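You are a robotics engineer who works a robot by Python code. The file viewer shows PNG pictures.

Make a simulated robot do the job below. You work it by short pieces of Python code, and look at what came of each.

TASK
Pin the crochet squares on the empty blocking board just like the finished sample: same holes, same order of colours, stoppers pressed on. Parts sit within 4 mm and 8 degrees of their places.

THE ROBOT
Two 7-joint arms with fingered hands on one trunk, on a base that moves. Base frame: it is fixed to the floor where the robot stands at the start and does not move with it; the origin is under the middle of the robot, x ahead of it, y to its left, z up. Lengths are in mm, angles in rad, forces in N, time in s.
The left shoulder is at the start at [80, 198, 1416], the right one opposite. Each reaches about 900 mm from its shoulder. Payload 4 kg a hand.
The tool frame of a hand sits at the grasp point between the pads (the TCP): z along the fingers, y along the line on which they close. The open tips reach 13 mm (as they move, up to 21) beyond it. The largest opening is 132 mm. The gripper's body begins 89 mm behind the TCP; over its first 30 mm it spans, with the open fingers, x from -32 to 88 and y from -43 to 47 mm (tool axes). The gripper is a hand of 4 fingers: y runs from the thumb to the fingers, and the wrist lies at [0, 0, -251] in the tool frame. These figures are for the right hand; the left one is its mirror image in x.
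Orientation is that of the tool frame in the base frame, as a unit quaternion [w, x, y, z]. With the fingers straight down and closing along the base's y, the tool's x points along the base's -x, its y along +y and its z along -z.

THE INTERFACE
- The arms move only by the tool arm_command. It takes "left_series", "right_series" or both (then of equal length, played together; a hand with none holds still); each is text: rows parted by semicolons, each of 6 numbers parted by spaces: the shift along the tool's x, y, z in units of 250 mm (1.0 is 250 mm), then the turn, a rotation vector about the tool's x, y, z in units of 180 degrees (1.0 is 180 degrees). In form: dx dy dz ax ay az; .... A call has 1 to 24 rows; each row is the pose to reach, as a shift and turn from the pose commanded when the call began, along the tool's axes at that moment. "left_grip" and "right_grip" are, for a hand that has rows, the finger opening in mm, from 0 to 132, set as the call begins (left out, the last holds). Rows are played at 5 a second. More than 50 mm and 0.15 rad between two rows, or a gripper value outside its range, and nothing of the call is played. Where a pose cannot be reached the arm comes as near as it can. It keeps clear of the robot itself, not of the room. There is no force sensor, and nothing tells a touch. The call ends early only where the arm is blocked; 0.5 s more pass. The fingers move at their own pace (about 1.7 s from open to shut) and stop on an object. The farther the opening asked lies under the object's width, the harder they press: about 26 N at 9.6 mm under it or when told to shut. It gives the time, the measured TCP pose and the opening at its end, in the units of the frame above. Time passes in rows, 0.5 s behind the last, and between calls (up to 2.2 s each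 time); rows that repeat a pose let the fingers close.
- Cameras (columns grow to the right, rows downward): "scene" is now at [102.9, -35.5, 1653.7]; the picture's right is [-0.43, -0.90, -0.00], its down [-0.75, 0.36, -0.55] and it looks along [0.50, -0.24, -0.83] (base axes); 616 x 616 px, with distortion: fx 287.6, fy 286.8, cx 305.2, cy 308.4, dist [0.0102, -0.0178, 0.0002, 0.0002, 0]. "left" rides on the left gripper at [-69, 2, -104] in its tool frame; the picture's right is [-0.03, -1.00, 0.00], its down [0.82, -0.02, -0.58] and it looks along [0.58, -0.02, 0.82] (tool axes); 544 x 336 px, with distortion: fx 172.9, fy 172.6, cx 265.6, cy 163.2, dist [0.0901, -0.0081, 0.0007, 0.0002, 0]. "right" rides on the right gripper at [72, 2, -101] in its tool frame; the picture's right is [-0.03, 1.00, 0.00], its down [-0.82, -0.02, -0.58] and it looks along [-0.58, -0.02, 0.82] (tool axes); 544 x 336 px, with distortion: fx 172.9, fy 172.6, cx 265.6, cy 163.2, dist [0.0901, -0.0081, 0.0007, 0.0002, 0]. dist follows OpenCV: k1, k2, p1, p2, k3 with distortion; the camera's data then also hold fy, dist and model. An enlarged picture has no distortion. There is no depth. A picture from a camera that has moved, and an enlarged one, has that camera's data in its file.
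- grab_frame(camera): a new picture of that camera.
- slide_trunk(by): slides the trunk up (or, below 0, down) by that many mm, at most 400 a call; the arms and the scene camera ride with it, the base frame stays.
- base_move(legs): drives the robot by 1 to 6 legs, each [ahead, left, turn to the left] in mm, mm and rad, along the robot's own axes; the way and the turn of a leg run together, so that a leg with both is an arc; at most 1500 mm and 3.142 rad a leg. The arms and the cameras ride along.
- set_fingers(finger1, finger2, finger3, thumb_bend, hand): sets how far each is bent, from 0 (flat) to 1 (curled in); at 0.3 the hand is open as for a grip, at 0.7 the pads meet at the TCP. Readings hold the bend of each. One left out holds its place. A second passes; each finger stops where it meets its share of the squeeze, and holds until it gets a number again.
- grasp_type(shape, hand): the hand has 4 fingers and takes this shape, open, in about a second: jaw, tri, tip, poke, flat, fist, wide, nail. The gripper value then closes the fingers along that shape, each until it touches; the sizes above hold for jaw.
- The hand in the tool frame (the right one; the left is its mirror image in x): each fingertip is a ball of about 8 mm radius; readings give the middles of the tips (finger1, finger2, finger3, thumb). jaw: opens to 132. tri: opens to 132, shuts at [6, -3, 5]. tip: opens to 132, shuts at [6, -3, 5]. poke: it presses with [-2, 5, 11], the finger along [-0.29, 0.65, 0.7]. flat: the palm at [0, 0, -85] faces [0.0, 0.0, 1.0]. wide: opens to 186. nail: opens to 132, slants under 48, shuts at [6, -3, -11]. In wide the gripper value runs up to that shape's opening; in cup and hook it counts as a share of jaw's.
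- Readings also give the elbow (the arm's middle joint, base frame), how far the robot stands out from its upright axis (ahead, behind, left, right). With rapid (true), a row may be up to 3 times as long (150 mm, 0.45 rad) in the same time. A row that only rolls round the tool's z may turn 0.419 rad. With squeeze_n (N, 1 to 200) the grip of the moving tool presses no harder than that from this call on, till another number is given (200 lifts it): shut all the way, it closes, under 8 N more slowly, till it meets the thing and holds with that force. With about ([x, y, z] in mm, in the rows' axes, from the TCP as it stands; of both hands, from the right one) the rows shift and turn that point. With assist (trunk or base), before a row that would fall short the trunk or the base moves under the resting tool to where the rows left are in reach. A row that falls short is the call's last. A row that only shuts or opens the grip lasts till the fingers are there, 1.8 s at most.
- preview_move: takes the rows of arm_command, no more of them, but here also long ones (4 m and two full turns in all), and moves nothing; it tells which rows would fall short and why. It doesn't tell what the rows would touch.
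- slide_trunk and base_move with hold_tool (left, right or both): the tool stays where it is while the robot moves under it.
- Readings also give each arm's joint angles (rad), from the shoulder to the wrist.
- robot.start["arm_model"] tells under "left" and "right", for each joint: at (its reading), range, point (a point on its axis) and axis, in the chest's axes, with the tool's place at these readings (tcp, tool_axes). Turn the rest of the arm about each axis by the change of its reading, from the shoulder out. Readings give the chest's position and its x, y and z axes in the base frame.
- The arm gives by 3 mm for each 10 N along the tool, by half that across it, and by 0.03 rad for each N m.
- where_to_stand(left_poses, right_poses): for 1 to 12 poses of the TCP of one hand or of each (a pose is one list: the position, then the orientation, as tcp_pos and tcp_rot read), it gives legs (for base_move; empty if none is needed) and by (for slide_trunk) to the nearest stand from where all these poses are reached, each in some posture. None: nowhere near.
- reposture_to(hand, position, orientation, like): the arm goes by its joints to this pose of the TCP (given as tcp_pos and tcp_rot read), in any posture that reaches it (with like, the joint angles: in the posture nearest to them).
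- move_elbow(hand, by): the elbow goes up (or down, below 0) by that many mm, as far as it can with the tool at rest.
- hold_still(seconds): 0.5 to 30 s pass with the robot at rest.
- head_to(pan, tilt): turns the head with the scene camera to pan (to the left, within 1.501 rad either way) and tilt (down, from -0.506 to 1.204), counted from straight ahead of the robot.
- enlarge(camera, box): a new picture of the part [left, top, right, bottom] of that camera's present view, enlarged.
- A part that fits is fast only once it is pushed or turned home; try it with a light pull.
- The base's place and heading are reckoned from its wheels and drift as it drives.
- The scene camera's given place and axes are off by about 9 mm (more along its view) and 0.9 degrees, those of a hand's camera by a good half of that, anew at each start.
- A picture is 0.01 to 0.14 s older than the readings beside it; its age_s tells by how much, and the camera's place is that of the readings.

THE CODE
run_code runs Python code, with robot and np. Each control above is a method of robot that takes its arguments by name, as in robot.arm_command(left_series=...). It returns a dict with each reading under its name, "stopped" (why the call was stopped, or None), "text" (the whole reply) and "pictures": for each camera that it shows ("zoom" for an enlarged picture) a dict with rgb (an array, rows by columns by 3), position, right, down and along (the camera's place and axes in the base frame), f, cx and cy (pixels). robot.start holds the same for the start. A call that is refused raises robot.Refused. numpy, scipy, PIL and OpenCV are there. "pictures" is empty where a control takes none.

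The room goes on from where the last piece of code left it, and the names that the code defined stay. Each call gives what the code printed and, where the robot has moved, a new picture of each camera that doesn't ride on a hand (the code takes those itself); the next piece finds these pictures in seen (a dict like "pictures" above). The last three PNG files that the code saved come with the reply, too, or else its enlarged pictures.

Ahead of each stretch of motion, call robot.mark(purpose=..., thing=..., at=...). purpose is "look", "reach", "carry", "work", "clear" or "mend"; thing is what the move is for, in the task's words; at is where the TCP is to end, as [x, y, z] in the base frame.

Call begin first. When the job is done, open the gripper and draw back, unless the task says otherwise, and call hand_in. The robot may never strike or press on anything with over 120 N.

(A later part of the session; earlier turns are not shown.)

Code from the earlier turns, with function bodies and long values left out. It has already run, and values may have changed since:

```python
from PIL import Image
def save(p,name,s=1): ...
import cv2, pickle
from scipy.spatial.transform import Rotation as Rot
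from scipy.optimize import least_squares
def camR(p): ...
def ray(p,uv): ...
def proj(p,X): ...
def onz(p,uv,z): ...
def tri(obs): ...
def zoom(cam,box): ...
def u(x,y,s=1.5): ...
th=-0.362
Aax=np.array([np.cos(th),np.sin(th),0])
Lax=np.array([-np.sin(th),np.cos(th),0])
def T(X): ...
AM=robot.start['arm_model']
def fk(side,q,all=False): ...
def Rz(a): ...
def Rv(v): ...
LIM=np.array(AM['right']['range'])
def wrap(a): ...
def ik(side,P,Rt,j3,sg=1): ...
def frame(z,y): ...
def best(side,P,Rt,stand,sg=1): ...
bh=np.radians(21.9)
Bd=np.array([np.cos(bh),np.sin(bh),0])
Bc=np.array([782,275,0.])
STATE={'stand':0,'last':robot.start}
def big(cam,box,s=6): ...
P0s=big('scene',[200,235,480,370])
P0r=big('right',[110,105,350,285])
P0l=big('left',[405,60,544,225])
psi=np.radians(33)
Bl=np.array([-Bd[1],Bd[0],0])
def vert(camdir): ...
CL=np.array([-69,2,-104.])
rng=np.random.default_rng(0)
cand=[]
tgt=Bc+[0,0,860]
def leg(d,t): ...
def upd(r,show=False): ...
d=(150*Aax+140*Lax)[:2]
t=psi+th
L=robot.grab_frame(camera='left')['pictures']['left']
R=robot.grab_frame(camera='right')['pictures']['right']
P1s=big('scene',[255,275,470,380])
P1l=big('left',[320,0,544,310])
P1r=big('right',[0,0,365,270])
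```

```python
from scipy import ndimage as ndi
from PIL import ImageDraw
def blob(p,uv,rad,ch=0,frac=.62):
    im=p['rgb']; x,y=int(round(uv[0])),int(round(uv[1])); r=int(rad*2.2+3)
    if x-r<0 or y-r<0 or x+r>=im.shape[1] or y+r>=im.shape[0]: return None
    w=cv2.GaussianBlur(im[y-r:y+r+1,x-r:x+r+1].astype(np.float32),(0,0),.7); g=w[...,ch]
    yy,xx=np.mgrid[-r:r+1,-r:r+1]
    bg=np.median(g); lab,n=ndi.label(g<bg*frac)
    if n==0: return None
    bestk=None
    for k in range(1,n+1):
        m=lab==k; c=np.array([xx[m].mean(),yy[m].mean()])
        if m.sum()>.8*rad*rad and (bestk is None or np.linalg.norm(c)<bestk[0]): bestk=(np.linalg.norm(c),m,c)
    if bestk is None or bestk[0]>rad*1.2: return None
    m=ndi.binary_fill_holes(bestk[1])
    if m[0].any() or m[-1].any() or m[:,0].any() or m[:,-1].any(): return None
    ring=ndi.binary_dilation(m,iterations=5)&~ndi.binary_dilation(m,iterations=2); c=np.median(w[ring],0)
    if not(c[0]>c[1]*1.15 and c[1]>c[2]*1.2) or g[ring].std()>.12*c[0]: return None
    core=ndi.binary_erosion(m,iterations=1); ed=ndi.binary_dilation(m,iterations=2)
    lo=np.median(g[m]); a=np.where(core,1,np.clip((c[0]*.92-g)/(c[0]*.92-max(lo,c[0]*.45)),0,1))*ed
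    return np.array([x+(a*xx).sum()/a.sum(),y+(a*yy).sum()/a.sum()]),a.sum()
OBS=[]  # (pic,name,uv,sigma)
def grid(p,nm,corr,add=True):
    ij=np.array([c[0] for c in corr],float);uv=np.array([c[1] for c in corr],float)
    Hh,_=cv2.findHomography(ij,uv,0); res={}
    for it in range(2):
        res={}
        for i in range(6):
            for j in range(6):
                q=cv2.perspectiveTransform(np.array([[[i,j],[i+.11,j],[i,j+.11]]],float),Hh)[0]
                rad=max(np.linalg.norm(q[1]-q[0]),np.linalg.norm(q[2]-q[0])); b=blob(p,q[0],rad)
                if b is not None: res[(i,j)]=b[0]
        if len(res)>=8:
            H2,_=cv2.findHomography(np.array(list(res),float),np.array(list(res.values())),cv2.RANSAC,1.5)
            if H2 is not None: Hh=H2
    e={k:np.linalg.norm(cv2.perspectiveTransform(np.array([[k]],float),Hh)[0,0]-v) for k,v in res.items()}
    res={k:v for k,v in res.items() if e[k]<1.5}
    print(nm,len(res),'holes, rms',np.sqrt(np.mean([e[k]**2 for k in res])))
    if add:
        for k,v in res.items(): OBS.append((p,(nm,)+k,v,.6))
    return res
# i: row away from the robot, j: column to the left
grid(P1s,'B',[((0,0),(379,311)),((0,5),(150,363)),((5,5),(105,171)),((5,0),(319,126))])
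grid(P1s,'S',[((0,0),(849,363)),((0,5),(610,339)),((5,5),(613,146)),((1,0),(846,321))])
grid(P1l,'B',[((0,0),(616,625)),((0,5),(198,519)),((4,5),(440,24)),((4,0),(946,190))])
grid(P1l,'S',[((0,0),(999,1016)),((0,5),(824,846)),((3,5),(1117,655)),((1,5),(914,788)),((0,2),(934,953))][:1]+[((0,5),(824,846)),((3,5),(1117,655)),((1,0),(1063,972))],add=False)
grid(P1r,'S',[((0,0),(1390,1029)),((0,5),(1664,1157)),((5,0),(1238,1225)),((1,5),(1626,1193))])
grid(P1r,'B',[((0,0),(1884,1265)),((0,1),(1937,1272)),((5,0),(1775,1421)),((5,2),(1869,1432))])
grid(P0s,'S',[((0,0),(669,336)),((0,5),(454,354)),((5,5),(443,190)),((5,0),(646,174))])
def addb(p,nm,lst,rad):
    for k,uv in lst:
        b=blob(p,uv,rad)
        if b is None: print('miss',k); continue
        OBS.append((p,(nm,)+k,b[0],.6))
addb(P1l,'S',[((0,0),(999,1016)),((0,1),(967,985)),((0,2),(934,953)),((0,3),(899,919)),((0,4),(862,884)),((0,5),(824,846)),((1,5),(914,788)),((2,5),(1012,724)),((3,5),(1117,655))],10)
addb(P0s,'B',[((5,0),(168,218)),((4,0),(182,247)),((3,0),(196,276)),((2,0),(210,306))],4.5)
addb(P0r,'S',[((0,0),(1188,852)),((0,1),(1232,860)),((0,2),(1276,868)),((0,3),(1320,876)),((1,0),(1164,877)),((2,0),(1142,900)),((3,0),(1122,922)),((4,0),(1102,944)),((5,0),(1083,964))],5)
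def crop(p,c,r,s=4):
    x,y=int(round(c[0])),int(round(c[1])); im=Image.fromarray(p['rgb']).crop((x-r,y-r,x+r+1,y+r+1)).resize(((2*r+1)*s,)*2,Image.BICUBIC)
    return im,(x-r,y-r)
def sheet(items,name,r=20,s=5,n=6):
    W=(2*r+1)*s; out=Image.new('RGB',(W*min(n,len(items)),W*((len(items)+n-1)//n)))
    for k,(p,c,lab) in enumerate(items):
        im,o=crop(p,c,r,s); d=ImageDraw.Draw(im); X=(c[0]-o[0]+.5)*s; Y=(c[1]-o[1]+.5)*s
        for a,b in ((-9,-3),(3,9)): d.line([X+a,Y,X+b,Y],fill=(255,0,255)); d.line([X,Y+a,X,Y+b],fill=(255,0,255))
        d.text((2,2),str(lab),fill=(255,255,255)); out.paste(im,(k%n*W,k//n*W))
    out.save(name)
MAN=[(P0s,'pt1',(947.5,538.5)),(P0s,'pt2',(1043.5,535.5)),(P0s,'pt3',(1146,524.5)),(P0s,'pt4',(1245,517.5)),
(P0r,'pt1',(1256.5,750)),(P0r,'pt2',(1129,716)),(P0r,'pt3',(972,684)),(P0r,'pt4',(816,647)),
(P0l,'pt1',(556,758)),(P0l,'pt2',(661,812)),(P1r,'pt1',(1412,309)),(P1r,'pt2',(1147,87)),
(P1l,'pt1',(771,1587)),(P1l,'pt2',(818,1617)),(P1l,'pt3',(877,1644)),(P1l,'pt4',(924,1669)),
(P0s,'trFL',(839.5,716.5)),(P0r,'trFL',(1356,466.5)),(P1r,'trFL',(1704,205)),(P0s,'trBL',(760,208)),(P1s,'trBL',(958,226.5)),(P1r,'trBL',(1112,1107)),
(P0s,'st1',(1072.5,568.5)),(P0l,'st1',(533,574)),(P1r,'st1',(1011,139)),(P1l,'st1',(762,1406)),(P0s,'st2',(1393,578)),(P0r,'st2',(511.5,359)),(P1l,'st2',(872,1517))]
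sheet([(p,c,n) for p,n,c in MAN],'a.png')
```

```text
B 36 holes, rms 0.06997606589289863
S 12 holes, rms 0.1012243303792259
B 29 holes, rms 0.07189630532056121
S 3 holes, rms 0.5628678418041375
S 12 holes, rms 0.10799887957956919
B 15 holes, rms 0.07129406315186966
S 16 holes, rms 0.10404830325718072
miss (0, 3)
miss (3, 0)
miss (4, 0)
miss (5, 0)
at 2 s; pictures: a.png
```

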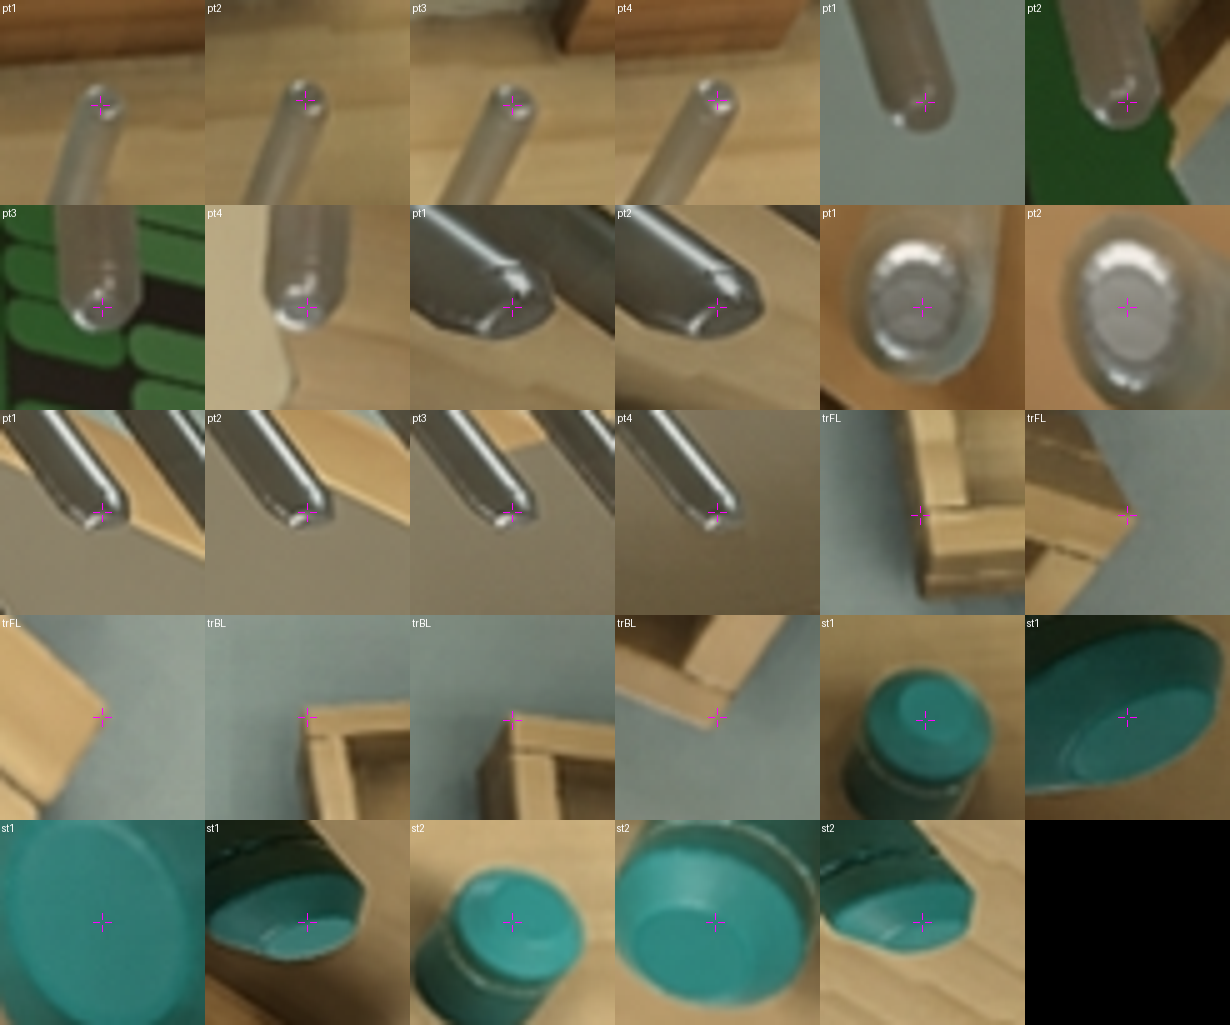

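```python
dd=[(0,-.4),(.3,0),(.2,-.4),(.2,0),(0,1.5),(-.3,1.5),(0,1.8),(-.3,1.5),(1.2,1.6),(2.3,1.8),(-1.2,0),(.8,1.5),(1,1),(.6,1),(.5,1),(.6,1),(1.2,-.5),(1.8,.6),(.6,-.8),(-.4,-1.5),(0,-1.3),(-.8,2.5),(1.2,-1.8),(2.8,3.8),(0,-.5),(1,3),(1,-1.2),(-3.8,6.8),(0,2.5)]
for (p,n,c),d in zip(MAN,dd): OBS.append((p,n,np.array(c)+d,1.2))
PAR={}
def getpar(k,v): 
    if k not in PAR: PAR[k]=np.array(v,float)
    return PAR[k]
for c in ('scene','left','right'): getpar(('mount',c),np.zeros(6))
getpar('pitch',[26.6]); getpar('zb',[805.])
P=Bc[0]*Aax+Bc[1]*Lax; getpar('B',[P[0],P[1],bh+th]); P=812*Aax-7*Lax; getpar('S',[P[0],P[1],th])
REF={'stand':1}
def stand_tf(k,par=None):
    par=par or PAR
    if k==REF['stand'] or ('stand',k) not in par: return np.eye(3),np.zeros(3)
    v=par[('stand',k)]; Rm=Rz(v[2]); c=np.array([150,0,0.]); return Rm,c-Rm@c+[v[0],v[1],0]
def cal(p,par=None,world=True):
    """picture with corrected pose; world=True: in the frame of the reference stand"""
    par=par or PAR; m=par[('mount',p['cam'])].copy()
    if ('pic',id(p)) in par: m=m+par[('pic',id(p))]
    Rc=p.get('_R'); 
    if Rc is None: Rc=p['_R']=camR(p)
    pos=p['position']+Rc@m[:3]; Rn=Rc@Rv(m[3:])
    if world:
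        Rm,t=stand_tf(p['stand'],par); pos=Rm@pos+t; Rn=Rm@Rn
    q=dict(p); q.update(position=pos,right=Rn[:,0],down=Rn[:,1],along=Rn[:,2],_R=Rn); return q
def lm(n,par=None):
    par=par or PAR
    if isinstance(n,tuple):
        b=par[n[0]]; v=(np.array(n[1:],float)-2.5)*par['pitch'][0]; c,s=np.cos(b[2]),np.sin(b[2])
        return np.array([b[0]+c*v[0]-s*v[1],b[1]+s*v[0]+c*v[1],par['zb'][0]])
    return par[('pt',n)]
PRI=[]
def BA(verbose=True):
    pics={}
    for o in OBS: pics.setdefault(id(o[0]),(o[0],[]))[1].append(o)
    for k,(p,_) in pics.items():
        getpar(('pic',k),np.zeros(6))
        if p['stand']!=REF['stand']: getpar(('stand',p['stand']),np.zeros(3))
    for n in {o[1] for o in OBS if isinstance(o[1],str)}:
        if ('pt',n) not in PAR: PAR[('pt',n)]=tri([(cal(o[0]),o[2]) for o in OBS if o[1]==n])[0]
    keys=list(PAR); ix=np.cumsum([0]+[len(PAR[k]) for k in keys])
    names=list({o[1] for o in OBS}); ni={n:i for i,n in enumerate(names)}
    pk=[(p,np.array([ni[o[1]] for o in os]),np.array([o[2] for o in os]),np.array([o[3] for o in os])[:,None]) for p,os in pics.values()]
    def un(x): return {k:x[ix[i]:ix[i+1]] for i,k in enumerate(keys)}
    def f(x,det=False):
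        par=un(x); X=np.array([lm(n,par) for n in names]); out=[]
        for p,ii,uv,sg in pk:
            q=cal(p,par); Y=(X[ii]-q['position'])@q['_R']; e=Y[:,:2]/Y[:,2:]*q['f']+[q['cx'],q['cy']]-uv
            if det: print(p['cam'],p['stand'],len(ii),'rms %.2f max %.2f'%(np.sqrt((e**2).mean()),np.abs(e).max()),names[ii[np.abs(e).max(1).argmax()]],par[('pic',id(p))]*[1,1,1,1e3,1e3,1e3])
            out.append((e/sg).ravel())
        for k in keys:
            if k[0]=='mount': out.append(par[k]/(np.array([5,5,7,.01,.01,.01])*(1 if k[1]=='scene' else .6)))
            if k[0]=='pic': out.append(par[k]/np.array([.5,.5,.5,.002,.002,.002]))
            if k[0]=='stand': out.append(par[k]/[15,15,.03])
        for g in PRI: out.append(np.atleast_1d(g(par)))
        return np.concatenate(out)
    x0=np.concatenate([PAR[k] for k in keys]); s=least_squares(f,x0,x_scale='jac',loss='soft_l1',f_scale=2.5,max_nfev=60)
    PAR.update({k:v.copy() for k,v in un(s.x).items()})
    sd=un(np.sqrt(np.diag(np.linalg.pinv(s.jac.T@s.jac))))
    if verbose:
        f(s.x,True)
        for k in keys:
            if k[0]=='pic': continue
            sc=np.array([1,1,1,1e3,1e3,1e3]) if k[0]=='mount' else (np.array([1,1,1e3]) if (k[0]=='stand' or k in('B','S')) else 1)
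            if k[0]!='pt' or verbose>1: print(k,PAR[k]*sc,'+-',sd[k]*sc,T(PAR[k]) if k[0]=='pt' else '')
BA(2)
```

```text
scene 1 49 rms 0.08 max 0.35 trBL [-0.1   0.02  0.07 -0.34 -0.96 -0.34]
left 1 44 rms 0.15 max 0.64 pt4 [ 0.15 -0.05 -0.13  0.07  0.41 -0.34]
right 1 32 rms 0.14 max 0.61 trFL [ 0.06 -0.16 -0.08  0.12  0.24 -1.17]
scene 0 28 rms 0.98 max 7.05 trFL [ 0.09  0.01 -0.12 -0.13  1.22  0.65]
right 0 11 rms 0.41 max 1.33 trFL [-0.05  0.22  0.09  0.17  0.78  0.46]
left 0 3 rms 0.27 max 0.40 st1 [-0.1   0.03  0.17 -0.14 -1.32  0.71]
('mount', 'scene') [ -0.84   4.   -11.15 -13.49   6.14   8.07] +- [2.58 2.62 4.73 1.98 2.75 3.43] 
('mount', 'left') [ 1.71 -0.62  3.14 -0.61 -9.15  3.33] +- [2.61 2.64 2.76 1.89 2.68 3.33] 
('mount', 'right') [ 0.55  2.36  0.87  2.61 11.44 -6.75] +- [2.59 2.69 2.77 1.65 2.68 3.35] 
pitch [26.08] +- [0.16] 
zb [817.2] +- [3.03] 
B [795.11 -21.79   5.87] +- [2.65 2.29 3.78] 
S [ 720.76 -290.62 -357.37] +- [2.59 2.55 3.82] 
('stand', 0) [-2.48 -0.43 -3.48] +- [1.89 1.62 1.82] 
('pt', 'pt3') [ 364.61 -455.45  913.37] +- [3.08 3.16 2.78] [ 502.28 -296.8   913.37]
('pt', 'pt2') [ 382.1  -406.11  913.25] +- [2.91 2.92 2.77] [ 501.16 -244.47  913.25]
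('pt', 'pt4') [ 345.87 -501.82  913.36] +- [3.22 3.39 2.79] [ 501.17 -346.81  913.36]
('pt', 'st2') [ 310.47 -612.86  818.05] +- [3.57 4.   3.11] [ 507.39 -463.19  818.05]
('pt', 'st1') [ 394.58 -457.49  818.07] +- [2.98 3.16 3.07] [ 531.03 -288.1   818.07]
('pt', 'trFL') [ 374.38 -297.87  808.48] +- [2.78 2.53 3.17] [ 455.61 -145.98  808.48]
('pt', 'trBL') [ 708.31 -431.27  808.67] +- [3.02 3.15 3.35] [ 815.14 -152.48  808.67]
('pt', 'pt1') [ 402.08 -362.44  913.08] +- [2.78 2.73 2.76] [ 504.38 -196.55  913.08]
at 2 s; pictures: none, as the robot has not moved
```

```python
for i,o in enumerate(OBS):
    if o[0] is P0s and o[1]=='trFL': OBS[i]=(o[0],o[1],np.array([841.3,723.5]),1.5)
BA(1)
def W3(a,l,z): return a*Aax+l*Lax+np.array([0,0,z])
def board():
    b=PAR['B']; return np.array([b[0],b[1],PAR['zb'][0]]),np.array([np.cos(b[2]),np.sin(b[2]),0]),np.array([-np.sin(b[2]),np.cos(b[2]),0])
BC,BD,BL=board(); print(T(BC))
def best2(side,P,Rt,stand,sg=1):
    a,l,psi,zs=stand; Rb=Rz(psi); Pc=Rb.T@(np.array(P)-[a,l,zs]); Rc=Rb.T@Rt
    b=(-1,None)
    for j3 in np.linspace(-.3,1.55,12):
        q=ik(side,Pc,Rc,j3,sg)
        if q is None: continue
        m=np.minimum(q-LIM[:,0],LIM[:,1]-q).min()
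        if m>b[0]: b=(m,q)
    return b
ST1=(185,77,.213,1350); p=W3(142,-55,0); ST2=(p[0],p[1],.213,1350)
cand=[]; tgt=BC+[0,0,45]
for i in range(6000):
    hd=np.radians(rng.uniform(-90,-70)); el=np.radians(rng.uniform(33,48)); D=rng.uniform(320,380)
    c=np.array([np.cos(hd)*np.cos(el),np.sin(hd)*np.cos(el),-np.sin(el)]); C=tgt-D*c
    off=np.radians(rng.uniform(22,38)); roll=rng.uniform(-1.6,1.6)
    up=np.array([0,0,1.])-c*c[2];up/=np.linalg.norm(up); e=Rv(c*roll)@up
    z=c*np.cos(off)-e*np.sin(off); x=c*np.sin(off)+e*np.cos(off)
    # camera sits on -x, wrist on +x side of the line of sight
    Rt=np.array([x,np.cross(z,x),z]).T; P=C-Rt@CL
    tips=np.array([P+Rt@[sx*18,sy*74,5] for sx in(1,-1) for sy in (1,-1)])
    dmin=np.linalg.norm(tips[:,:2]-BC[:2],axis=1).min()
    if dmin<170 or tips[:,2].min()<900: continue
    m1,q1=best2('left',P,Rt,ST1); m2,q2=best2('left',P,Rt,ST2)
    if min(m1,m2)<.3: continue
    cand.append((np.abs(q1-AM['left']['at']).sum(),dmin,D,np.degrees([hd,el,off,roll]),P,Rt,q1,q2))
cand.sort(key=lambda t:t[2]+20*t[0]-.5*t[1])
for c in cand[:10]: print(round(c[0],2),round(c[1]),round(c[2]),c[3],c[4],c[6],c[7])
```

```text
scene 1 49 rms 0.08 max 0.32 trBL [-0.08  0.05  0.03 -0.39 -0.86 -0.26]
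left 1 44 rms 0.14 max 0.67 st1 [ 0.15 -0.03 -0.13  0.01  0.39 -0.27]
right 1 32 rms 0.11 max 0.45 st1 [ 0.06 -0.11 -0.05  0.3   0.29 -0.9 ]
scene 0 28 rms 0.24 max 0.82 pt4 [ 0.07 -0.01 -0.08 -0.09  1.12  0.57]
right 0 11 rms 0.33 max 1.27 pt1 [-0.04  0.17  0.06 -0.02  0.72  0.19]
left 0 3 rms 0.27 max 0.41 pt1 [-0.1   0.01  0.17 -0.06 -1.3   0.63]
('mount', 'scene') [ -0.96   3.74 -11.01 -13.71   6.2    7.97] +- [2.58 2.62 4.72 1.98 2.75 3.43] 
('mount', 'left') [ 1.74 -0.63  3.24 -0.46 -9.07  3.27] +- [2.61 2.64 2.76 1.89 2.68 3.32] 
('mount', 'right') [ 0.57  2.3   0.77  2.56 11.25 -7.  ] +- [2.59 2.68 2.77 1.65 2.67 3.35] 
pitch [26.08] +- [0.16] 
zb [817.14] +- [3.03] 
B [795.09 -21.84   5.87] +- [2.65 2.29 3.78] 
S [ 720.75 -290.67 -357.37] +- [2.59 2.55 3.82] 
('stand', 0) [-2.62 -0.5  -3.66] +- [1.89 1.62 1.81] 
[751.3  261.15 817.14]
3.08 173 348 [-74.56  39.33  36.28   2.99] [750.38 148.68 999.07] [-0.37  0.42  0.54  1.1   2.41  2.47 -0.48] [-0.05  0.9   0.04  0.98  2.54  2.33 -0.72]
2.75 175 360 [-73.83  37.84  37.59  16.2 ] [ 746.25  162.28 1000.13] [-0.37  0.37  0.37  1.43  2.39  2.43 -0.61] [-0.02  0.84 -0.13  1.33  2.56  2.3  -0.87]
3.06 177 358 [-70.7   37.61  34.44   8.16] [ 735.92  154.   1003.01] [-0.35  0.31  0.54  1.29  2.45  2.45 -0.46] [-0.01  0.86 -0.13  1.3   2.55  2.41 -0.77]
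2.8 176 371 [-79.38  40.17  37.21  16.39] [ 763.69  168.14 1015.42] [-0.35  0.39  0.54  1.21  2.4   2.41 -0.73] [-0.02  0.94 -0.13  1.2   2.55  2.29 -0.97]
3.62 171 352 [-73.68  39.96  33.41   1.57] [ 748.17  145.51 1008.3 ] [-0.36  0.35  0.71  0.98  2.49  2.42 -0.41] [-0.03  0.98 -0.13  1.09  2.54  2.4  -0.72]
3.38 173 359 [-73.04  40.49  34.78   6.12] [ 744.85  150.74 1012.4 ] [-0.37  0.32  0.71  1.06  2.41  2.45 -0.48] [-0.04  0.85  0.04  1.1   2.49  2.41 -0.78]
3.45 179 361 [-76.26  39.86  35.83   4.04] [ 753.6   157.77 1009.83] [-0.35  0.37  0.71  0.96  2.44  2.43 -0.52] [-0.03  0.92  0.04  0.96  2.53  2.35 -0.79]
3.46 197 370 [-72.28  36.24  37.75   4.1 ] [ 735.73  172.63 1000.08] [-0.32  0.27  0.71  1.1   2.44  2.46 -0.48] [ 0.01  0.83  0.04  1.1   2.52  2.41 -0.78]
3.49 184 364 [-79.62  39.65  37.47   4.16] [ 763.52  165.12 1008.43] [-0.34  0.42  0.71  0.87  2.44  2.4  -0.58] [-0.03  1.06 -0.13  0.94  2.54  2.29 -0.82]
2.97 174 370 [-70.25  38.22  36.96  24.09] [ 733.22  164.87 1009.45] [-0.39  0.28  0.37  1.59  2.37  2.4  -0.63] [-0.01  0.73 -0.13  1.54  2.55  2.31 -0.91]
at 2 s; pictures: none, as the robot has not moved
```

```python
LP,LR=cand[0][4],cand[0][5]
robot.mark(purpose='reach',thing='first pin',at=[454,-349,950])
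r=upd(robot.slide_trunk(by=-60))
r=upd(robot.grasp_type(shape='tip',hand='right'),True)
R=robot.grab_frame(camera='right')['pictures']['right'];save(R,'R.png',2)
```

```text
time: 4.5
left_tcp_pos: [705.7, 172.7, 949.4]
left_tcp_rot: [-0.001, -0.107, 0.994, 0.001]
left_gripper_width: 131.9
left_shape: jaw
left_bend: [0.3, 0.3, 0.3, 0.3]
left_fingertips: [[-17.9, 74.0, 5.0], [18.8, 73.9, 4.6], [17.7, -73.6, 5.1], [-17.1, -74.2, 4.8]]
left_joint angles: [-0.442, 0.426, 0.286, 1.312, 1.958, 2.737, -2.311]
left_elbow: [420.8, 239.7, 1100.4]
right_tcp_pos: [452.0, -350.2, 950.6]
right_tcp_rot: [0.0, -0.107, 0.994, 0.001]
right_gripper_width: 132.1
right_shape: tip
right_bend: [0.3, 0.3, 0.3, 0.3]
right_fingertips: [[18.6, 74.5, 4.7], [-17.4, 74.7, 5.3], [-18.3, -74.4, 5.1], [17.7, -74.3, 4.7]]
right_joint angles: [1.251, -0.792, 1.325, 1.452, 2.054, 2.627, -0.768]
right_elbow: [304.3, -97.6, 1111.2]
trunk travel left (down, up): [-765.0, 75.0]
robot x, y, heading: [185.0, 76.9, 0.215]
stands out: [625.0, 275.0, 287.0, 557.0]
chest position: [186.7, 75.6, 1356.7]
chest axes: [[0.9776, 0.2105, -0.0016], [-0.2105, 0.9776, 0.001], [0.0018, -0.0007, 1.0]]
head pan, tilt: [-0.449, 0.983]
at 5 s; pictures: scene, R.png
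```

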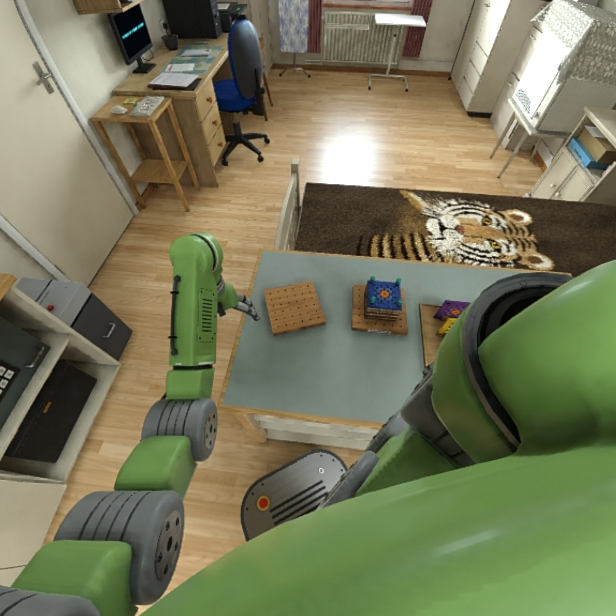

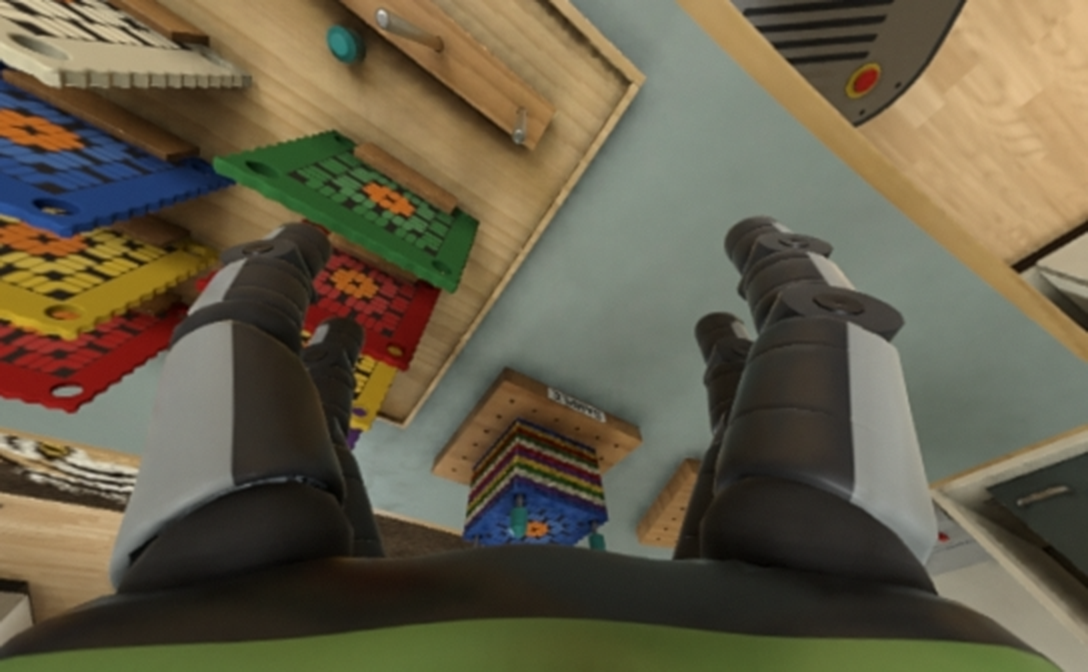

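```python
P2s=big('scene',[260,272,420,345]); P2l=big('left',[330,0,544,175]); P2r=big('right',[150,0,360,275])
def autogrid(p,nm,sig=.6):
    q=cal(p); res={}
    for i in range(6):
        for j in range(6):
            X=lm((nm,i,j)); uv=proj(q,np.array([X,X+[2.9,0,0],X+[0,2.9,0]]))
            if ((X-q['position'])@q['along'])<20: continue
            rad=max(np.linalg.norm(uv[1]-uv[0]),np.linalg.norm(uv[2]-uv[0]))
            b=blob(p,uv[0],rad*1.1)
            if b is None:
                b=blob(p,uv[0],rad*1.6) if False else None
            if b is not None: res[(i,j)]=(b[0],uv[0])
    if len(res)<4: print(nm,'few',len(res)); return res
    a=np.array([v[1] for v in res.values()]);b=np.array([v[0] for v in res.values()])
    M,inl=cv2.estimateAffine2D(a,b,ransacReprojThreshold=.8)
    if M is None: print('no fit'); return res
    for (k,v),ok in zip(res.items(),inl.ravel()):
        if ok: OBS.append((p,(nm,)+k,v[0],sig))
    print(p['cam'],nm,inl.sum(),'of',len(res),'shift',(b-a).mean(0))
    return res
for p in (P2s,P2l,P2r):
    for nm in 'BS': autogrid(p,nm)
it=[(P2r,proj(cal(P2r),lm(n)),n) for n in ('pt1','pt2','st1','trFL','trBL')]
sheet(it,'a.png',r=40,s=3,n=5); print([i[1] for i in it])
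```

```text
scene B 36 of 36 shift [ 2.17 -0.64]
scene S 12 of 12 shift [ 2.16 -0.71]
left B 25 of 25 shift [ 0.31 -7.19]
S few 1
right B 4 of 4 shift [-1.92  0.2 ]
right S 12 of 12 shift [-2.52 -0.15]
[array([650.83, 379.36]), array([272.16,  74.06]), array([148.04, 142.19]), array([1012.68,  220.89]), array([ 313.52, 1233.01])]
at 5 s; pictures: a.png
```

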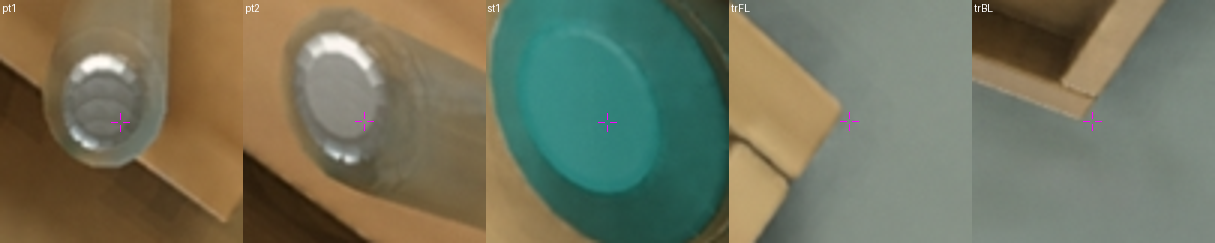

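```python
for (p,c,n),d in zip(it,[(-6.2,-5),(-9,-8.5),(-5.7,-3.8),(-2.2,-4.2),(-3.7,-.3)]): OBS.append((p,n,c+d,1.2))
BA(1)
def pose(side,r=None):
    r=r or STATE['last']; q=r[side+'_tcp_rot']; return np.array(r[side+'_tcp_pos'],float),Rot.from_quat([q[1],q[2],q[3],q[0]]).as_matrix()
CMD={}
def cmd(side): return CMD.get(side) or pose(side)
def path(start,wps,v=40,w=.13,ease=True,nmin=1,n=None):
    """poses along straight pieces through wps; v mm and w rad a row at most"""
    Ps=[start]+list(wps); seg=[]
    for (a,Ra),(b,Rb) in zip(Ps[:-1],Ps[1:]):
        seg.append(max(np.linalg.norm(b-a)/v,np.linalg.norm(Rot.from_matrix(Ra.T@Rb).as_rotvec())/w,1e-6))
    cs=np.r_[0,np.cumsum(seg)]; Lg=cs[-1]
    if n is None: n=max(nmin,int(np.ceil(Lg+(1.0 if ease and Lg>1.5 else 0)-1e-6)))
    sp=np.ones(n)
    if ease and n>=3: sp[0]=sp[-1]=.5
    ss=np.cumsum(sp)/sp.sum()*Lg; out=[]
    for s in ss:
        k=min(np.searchsorted(cs,s-1e-9)-1,len(seg)-1); k=max(k,0); t=(s-cs[k])/seg[k]; (a,Ra),(b,Rb)=Ps[k],Ps[k+1]
        out.append((a+(b-a)*t,Ra@Rv(Rot.from_matrix(Ra.T@Rb).as_rotvec()*t)))
    return out
def rows(start,ps):
    P0,R0=start
    return '; '.join(' '.join('%.6f'%x for x in np.r_[R0.T@(P-P0)/250,Rot.from_matrix(R0.T@Rm).as_rotvec()/np.pi]) for P,Rm in ps)
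def brief(r,side):
    P,Rm=pose(side,r); c=CMD.get(side)
    s='%s t=%.1f tcp %s grip %.1f q %s'%(side,r['time'],P,r[side+'_gripper_width'],np.array(r[side+'_joint angles']))
    if c: s+=' | off cmd %s mm %s mrad'%(P-c[0],1e3*Rot.from_matrix(Rm@c[1].T).as_rotvec())
    print(s)
def play(right=None,left=None,prev=False,**kw):
    ser={}; n=max(len(right or []),len(left or []))
    for s,ps in (('right',right),('left',left)):
        if ps: ps=list(ps)+[ps[-1]]*(n-len(ps)); ser[s]=ps
    args={s+'_series':rows(cmd(s),ps) for s,ps in ser.items()}
    if prev: r=robot.preview_move(**args); print(r['text']); return r
    r=robot.arm_command(**args,**kw); upd(r)
    for s,ps in ser.items():
        CMD[s]=ps[-1] if not r['stopped'] else None
        brief(r,s)
    return r
P,Rr=pose('right'); yaw0=np.arctan2(Rr[1,0],Rr[0,0]); RP=vert(yaw0)
pt=lm('pt1'); tgt=(np.array([pt[0],pt[1],945])-18*RP[:,0],RP); print(pt,tgt[0])
lp=path(cmd('left'),[(LP,LR)]); rp=path(cmd('right'),[tgt],n=len(lp)); print(len(lp))
_=play(rp,lp,prev=True)
```

```text
scene 1 49 rms 0.09 max 0.28 trBL [-0.02  0.07  0.06 -0.24 -0.4  -0.35]
left 1 44 rms 0.13 max 0.61 st1 [-0.3  -0.29 -0.32  0.41  1.07 -0.43]
right 1 32 rms 0.15 max 0.77 st1 [-0.21 -0.24 -0.33  0.29 -0.12 -0.94]
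scene 0 28 rms 0.25 max 0.83 pt4 [ 0.1  -0.   -0.11  0.06  1.24  0.62]
right 0 11 rms 0.33 max 1.33 pt1 [-0.04  0.17  0.01 -0.08  0.62  0.39]
left 0 3 rms 0.31 max 0.52 pt1 [-0.11 -0.08  0.18  0.52 -1.14  0.1 ]
scene 1 48 rms 0.10 max 0.28 ('S', 1, 0) [-0.1  -0.04  0.   -0.3  -0.57  0.03]
left 1 25 rms 0.08 max 0.19 ('B', 1, 0) [ 0.49  0.37  0.18 -1.05 -0.87  0.66]
right 1 21 rms 0.14 max 0.39 trFL [ 0.28  0.14  0.34  0.1   0.55 -0.18]
('mount', 'scene') [ -1.45   3.69 -10.94 -14.04   6.08   7.8 ] +- [2.47 2.53 4.07 1.64 2.53 3.31] 
('mount', 'left') [ 2.11 -0.31  3.49 -0.92 -9.83  2.96] +- [2.53 2.53 2.66 1.45 2.49 3.2 ] 
('mount', 'right') [ 0.79  2.42  1.13  2.78 11.84 -7.12] +- [2.44 2.61 2.69 1.35 2.49 3.23] 
pitch [26.09] +- [0.13] 
zb [816.96] +- [2.8] 
B [795.03 -21.75   6.11] +- [2.49 2.29 3.74] 
S [ 720.77 -290.6  -357.16] +- [2.51 2.41 3.77] 
('stand', 0) [-2.8  -0.96 -3.56] +- [1.62 1.45 1.59] 
[ 402.04 -362.55  912.88] [ 419.63 -358.72  945.  ]
14
every row is in reach
left fingertips at the last pose, as now bent (base frame): [[673.0, 149.0, 988.0], [681.0, 115.0, 997.0], [825.0, 149.0, 1003.0], [817.0, 183.0, 994.0]]
right fingertips at the last pose, as now bent (base frame): [[386.0, -289.0, 940.0], [422.0, -281.0, 940.0], [453.0, -426.0, 940.0], [418.0, -434.0, 940.0]]
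at 5 s; pictures: scene
```

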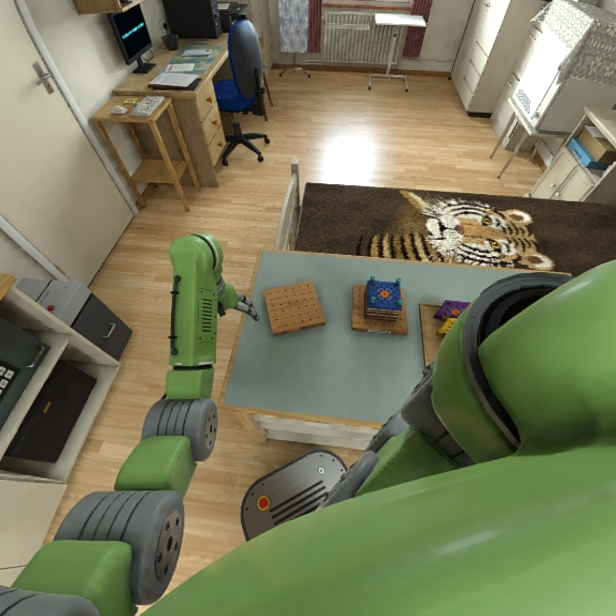

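```python
robot.mark(purpose='reach',thing='first pin',at=list(map(float,tgt[0])))
r=play(rp,lp,right_grip=22); print(r['right_fingertips'],r['right_bend'])
L=robot.grab_frame(camera='left')['pictures']['left'];R=robot.grab_frame(camera='right')['pictures']['right']
save(L,'L.png',2);save(R,'R.png',2)
```

```text
right t=8.5 tcp [ 419.4 -357.9  944.3] grip 20.7 q [ 1.36 -0.83  1.32  1.48  2.09  2.59 -0.85] | off cmd [-0.23  0.82 -0.7 ] mm [1.99 0.21 0.  ] mrad
left t=8.5 tcp [750.6 150.4 999.4] grip 131.9 q [-0.37  0.64  0.02  1.48  2.29  2.63 -0.59] | off cmd [0.22 1.72 0.33] mm [-1.28 -0.54 -2.78] mrad
[[18.3, 18.8, 4.7], [-17.8, 19.4, 4.3], [-18.7, -18.8, 5.3], [18.0, -19.6, 5.0]] [0.63, 0.63, 0.63, 0.64]
at 9 s; pictures: scene, L.png, R.png
```

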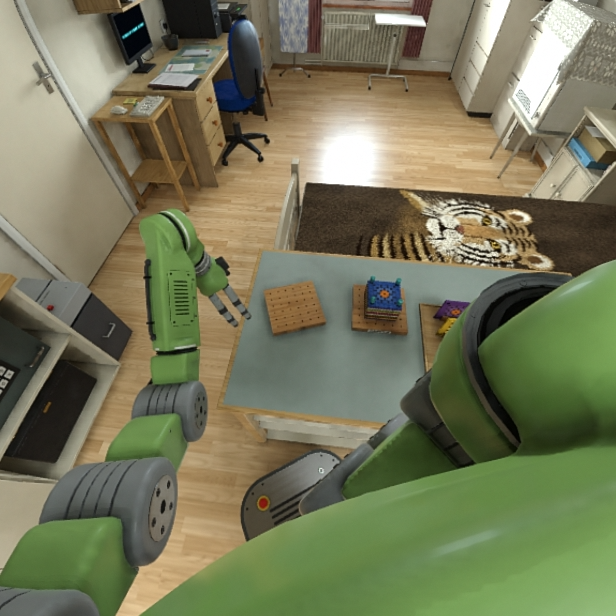

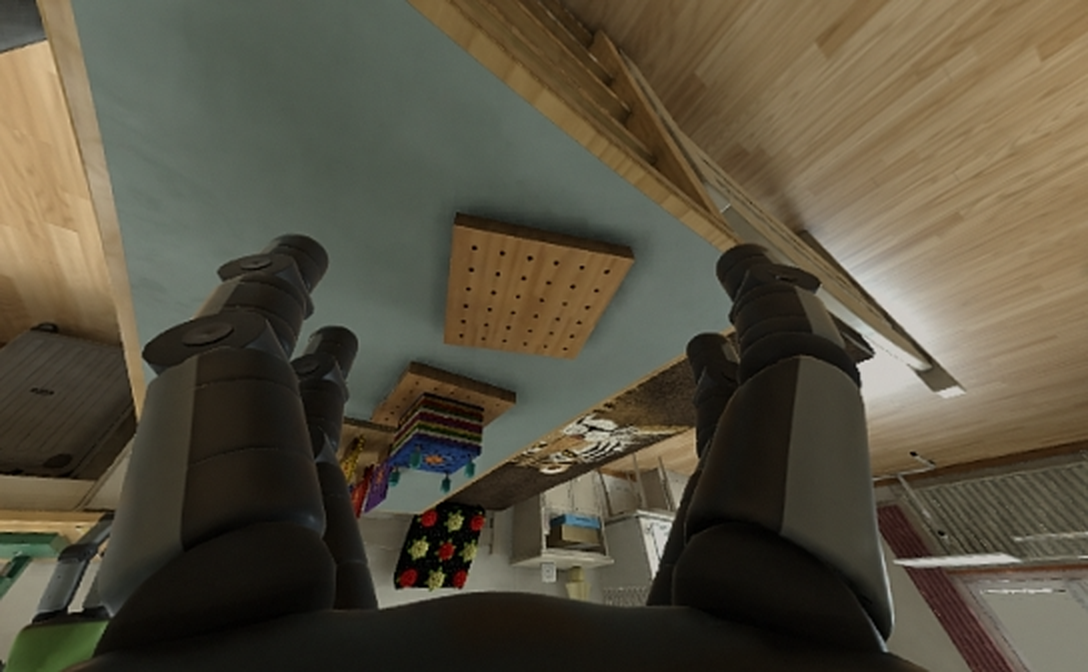

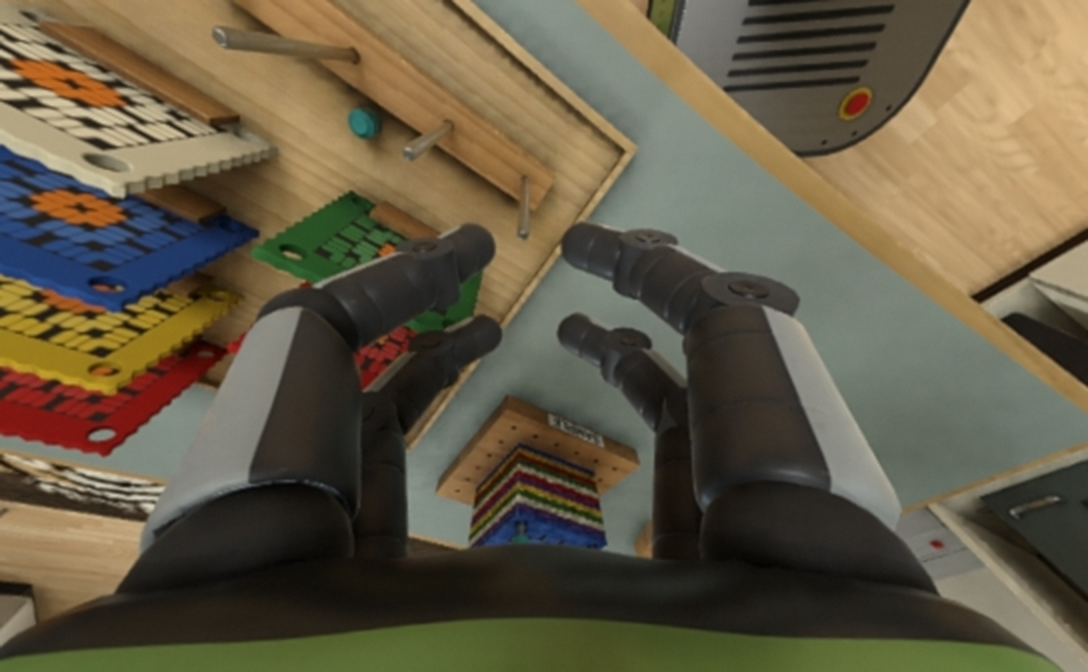

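```python
P3r=big('right',[180,55,345,195]); P3l=big('left',[185,95,325,250]); P3s=big('scene',[260,272,420,345])
for p in (P3r,): p['tool']=pose('right'); p['tips']=np.array(STATE['last']['right_fingertips'])
for p in (P3s,P3l):
    for nm in 'BS': autogrid(p,nm)
def draw(p,X,name,s=1,box=None,circ=()):
    im=Image.fromarray(p['rgb']); q=cal(p,world=False) if p['stand']==STATE['stand'] else cal(p)
    if box: im=im.crop(box); o=np.array(box[:2])
    else: o=np.zeros(2)
    im=im.resize((int(im.width*s),int(im.height*s)),Image.BICUBIC); d=ImageDraw.Draw(im)
    for x in X:
        c=(proj(q,x)-o+.5)*s
        for a,b in ((-7,-2),(2,7)): d.line([c[0]+a,c[1],c[0]+b,c[1]],fill=(255,0,255)); d.line([c[0],c[1]+a,c[0],c[1]+b],fill=(255,0,255))
    for pts in circ:
        for c in (proj(q,pts)-o+.5)*s: d.point(list(c),fill=(255,255,0))
    if name: im.save(name)
    return im
def ballrim(q,C,r=8,n=120):
    d=C-q['position'];D=np.linalg.norm(d);d/=D;a=np.cross(d,[0,0,1.]);a/=np.linalg.norm(a);b=np.cross(d,a);t=np.linspace(0,2*np.pi,n)[:,None]
    return C-d*r*r/D+r*np.sqrt(1-r*r/D/D)*(a*np.cos(t)+b*np.sin(t))
Pp,Rp=P3r['tool']; q=cal(P3r)
draw(P3r,[lm(n) for n in ('pt1','pt2','st1','trFL')],'a.png',1.3,circ=[ballrim(q,Pp+Rp@t) for t in P3r['tips']])
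save(P3l,'b.png')
```

```text
scene B 36 of 36 shift [ 1.3  -0.44]
scene S 12 of 12 shift [ 1.32 -0.47]
B few 0
S few 0
at 9 s; pictures: a.png, b.png
```

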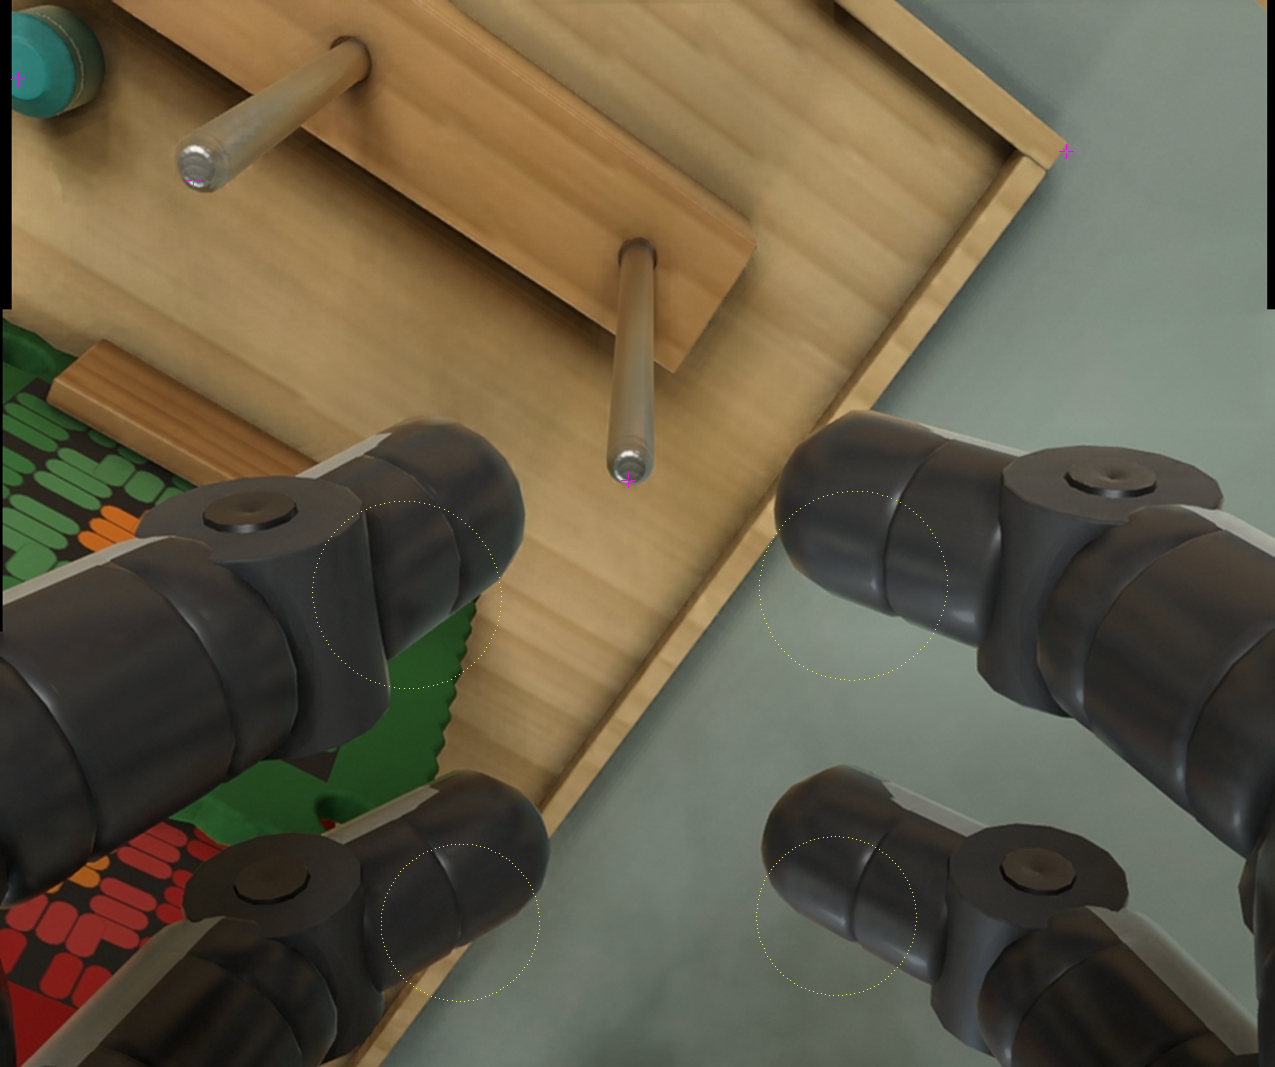

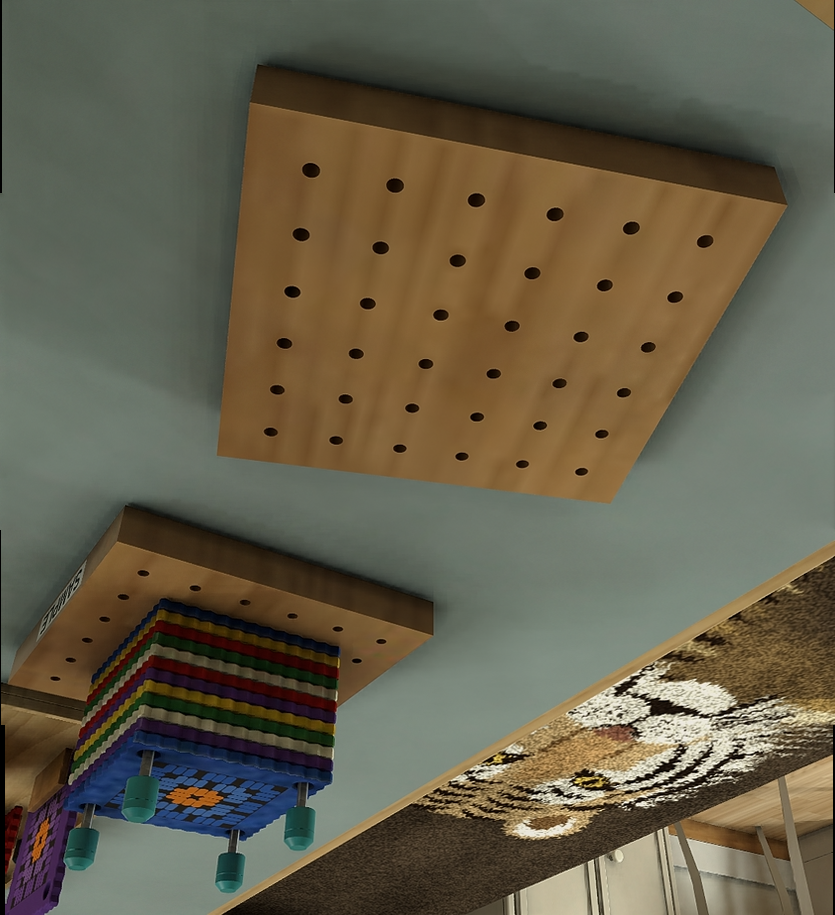

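```python
grid(P3l,'B',[((0,5),(311,170)),((5,5),(705,241)),((0,0),(270,432)),((5,0),(581,471))])
grid(P3l,'S',[((0,5),(143,573)),((5,5),(381,641)),((0,0),(55,678)),((5,4),(356,661))])
for n,c in (('pt1',(630,467.5)),('pt2',(196,167)),('trFL',(1068,146))): OBS.append((P3r,n,np.array(u(*c,1.3)),1.2))
BA(2)
P2r['tool']=(np.array([452.0,-350.2,950.6]),Rot.from_quat([-.107,.994,.001,0]).as_matrix())
tipsopen=np.array(robot.start['right_fingertips']); Pp,Rp=pose('right',robot.start)
q=cal(P0r,world=False); P0r_=dict(P0r);P0r_['stand']=1
draw(P0r_,[],'a.png',1.3,box=(0,0,500,600),circ=[ballrim(q,Pp+Rp@t) for t in tipsopen])
Pp,Rp=P3r['tool']; q=cal(P3r)
draw(P3r,[lm(n) for n in ('pt1','pt2','st1','trFL')],'b.png',1,circ=[ballrim(q,Pp+Rp@t) for t in P3r['tips']])
```

```text
B 36 holes, rms 0.06534112646525501
S 11 holes, rms 0.0919256117020365
scene 1 49 rms 0.09 max 0.29 trBL [ 0.    0.07  0.03 -0.17 -0.15 -0.27]
left 1 44 rms 0.14 max 0.69 st1 [-0.24 -0.42 -0.12  0.22  1.36  0.07]
right 1 32 rms 0.16 max 0.77 st1 [-0.22 -0.48 -0.39  0.34 -0.32 -0.44]
scene 0 28 rms 0.26 max 0.81 pt4 [ 0.11 -0.02 -0.13  0.22  1.23  0.49]
right 0 11 rms 0.31 max 1.07 pt1 [-0.04  0.11  0.07 -0.08  0.64  0.69]
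left 0 3 rms 0.38 max 0.62 pt1 [-0.12 -0.11  0.2   0.67 -1.03  0.02]
scene 1 48 rms 0.10 max 0.26 ('S', 1, 0) [-0.06 -0.03  0.02 -0.28 -0.33  0.11]
left 1 25 rms 0.07 max 0.20 ('B', 1, 0) [ 0.57  0.2   0.42 -1.23 -0.77  1.07]
right 1 21 rms 0.19 max 0.79 trFL [ 0.28 -0.19  0.36  0.11  0.35  0.32]
scene 1 48 rms 0.10 max 0.28 ('S', 0, 4) [-0.07 -0.03  0.03 -0.27 -0.4   0.08]
left 1 47 rms 0.08 max 0.23 ('S', 2, 5) [-0.04  0.25 -0.49  0.23 -0.62 -0.56]
right 1 3 rms 0.55 max 0.99 pt1 [-0.07  0.73 -0.03 -0.05  0.25 -1.07]
('mount', 'scene') [ -1.44   0.01 -10.32 -14.09   8.19  10.9 ] +- [1.76 1.6  3.58 1.43 2.18 2.84] 
('mount', 'left') [  5.78  -2.71   0.51  -0.68 -12.45   5.45] +- [0.57 1.83 1.91 1.2  2.28 2.62] 
('mount', 'right') [-1.64  4.21  1.29  2.92  9.83 -4.42] +- [2.23 2.36 2.65 1.29 2.16 2.82] 
pitch [26.13] +- [0.1] 
zb [817.19] +- [2.78] 
B [798.73 -24.92   2.24] +- [0.92 1.   3.18] 
S [ 723.32 -293.92 -361.06] +- [1.6  1.93 3.22] 
('stand', 0) [-3.35  0.24 -3.84] +- [1.33 1.16 1.53] 
('pt', 'pt3') [ 366.03 -457.83  913.44] +- [2.66 2.69 2.69] [ 504.44 -298.53  913.44]
('pt', 'pt2') [ 383.54 -408.48  913.38] +- [2.46 2.49 2.67] [ 503.34 -246.17  913.38]
('pt', 'pt4') [ 347.08 -504.28  913.39] +- [2.83 2.87 2.69] [ 503.17 -348.68  913.39]
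('pt', 'st2') [ 311.17 -615.51  817.81] +- [3.2  3.31 2.86] [ 508.98 -465.42  817.81]
('pt', 'st1') [ 395.91 -460.02  817.94] +- [2.57 2.67 2.83] [ 533.16 -289.99  817.94]
('pt', 'trFL') [ 376.02 -299.73  808.08] +- [2.22 2.14 2.88] [ 457.8  -147.14  808.08]
('pt', 'trBL') [ 710.43 -434.95  808.51] +- [2.25 2.51 2.97] [ 818.42 -155.16  808.51]
('pt', 'pt1') [ 403.75 -364.78  913.23] +- [2.3  2.31 2.67] [ 506.77 -198.15  913.23]
at 9 s; pictures: a.png, b.png
```

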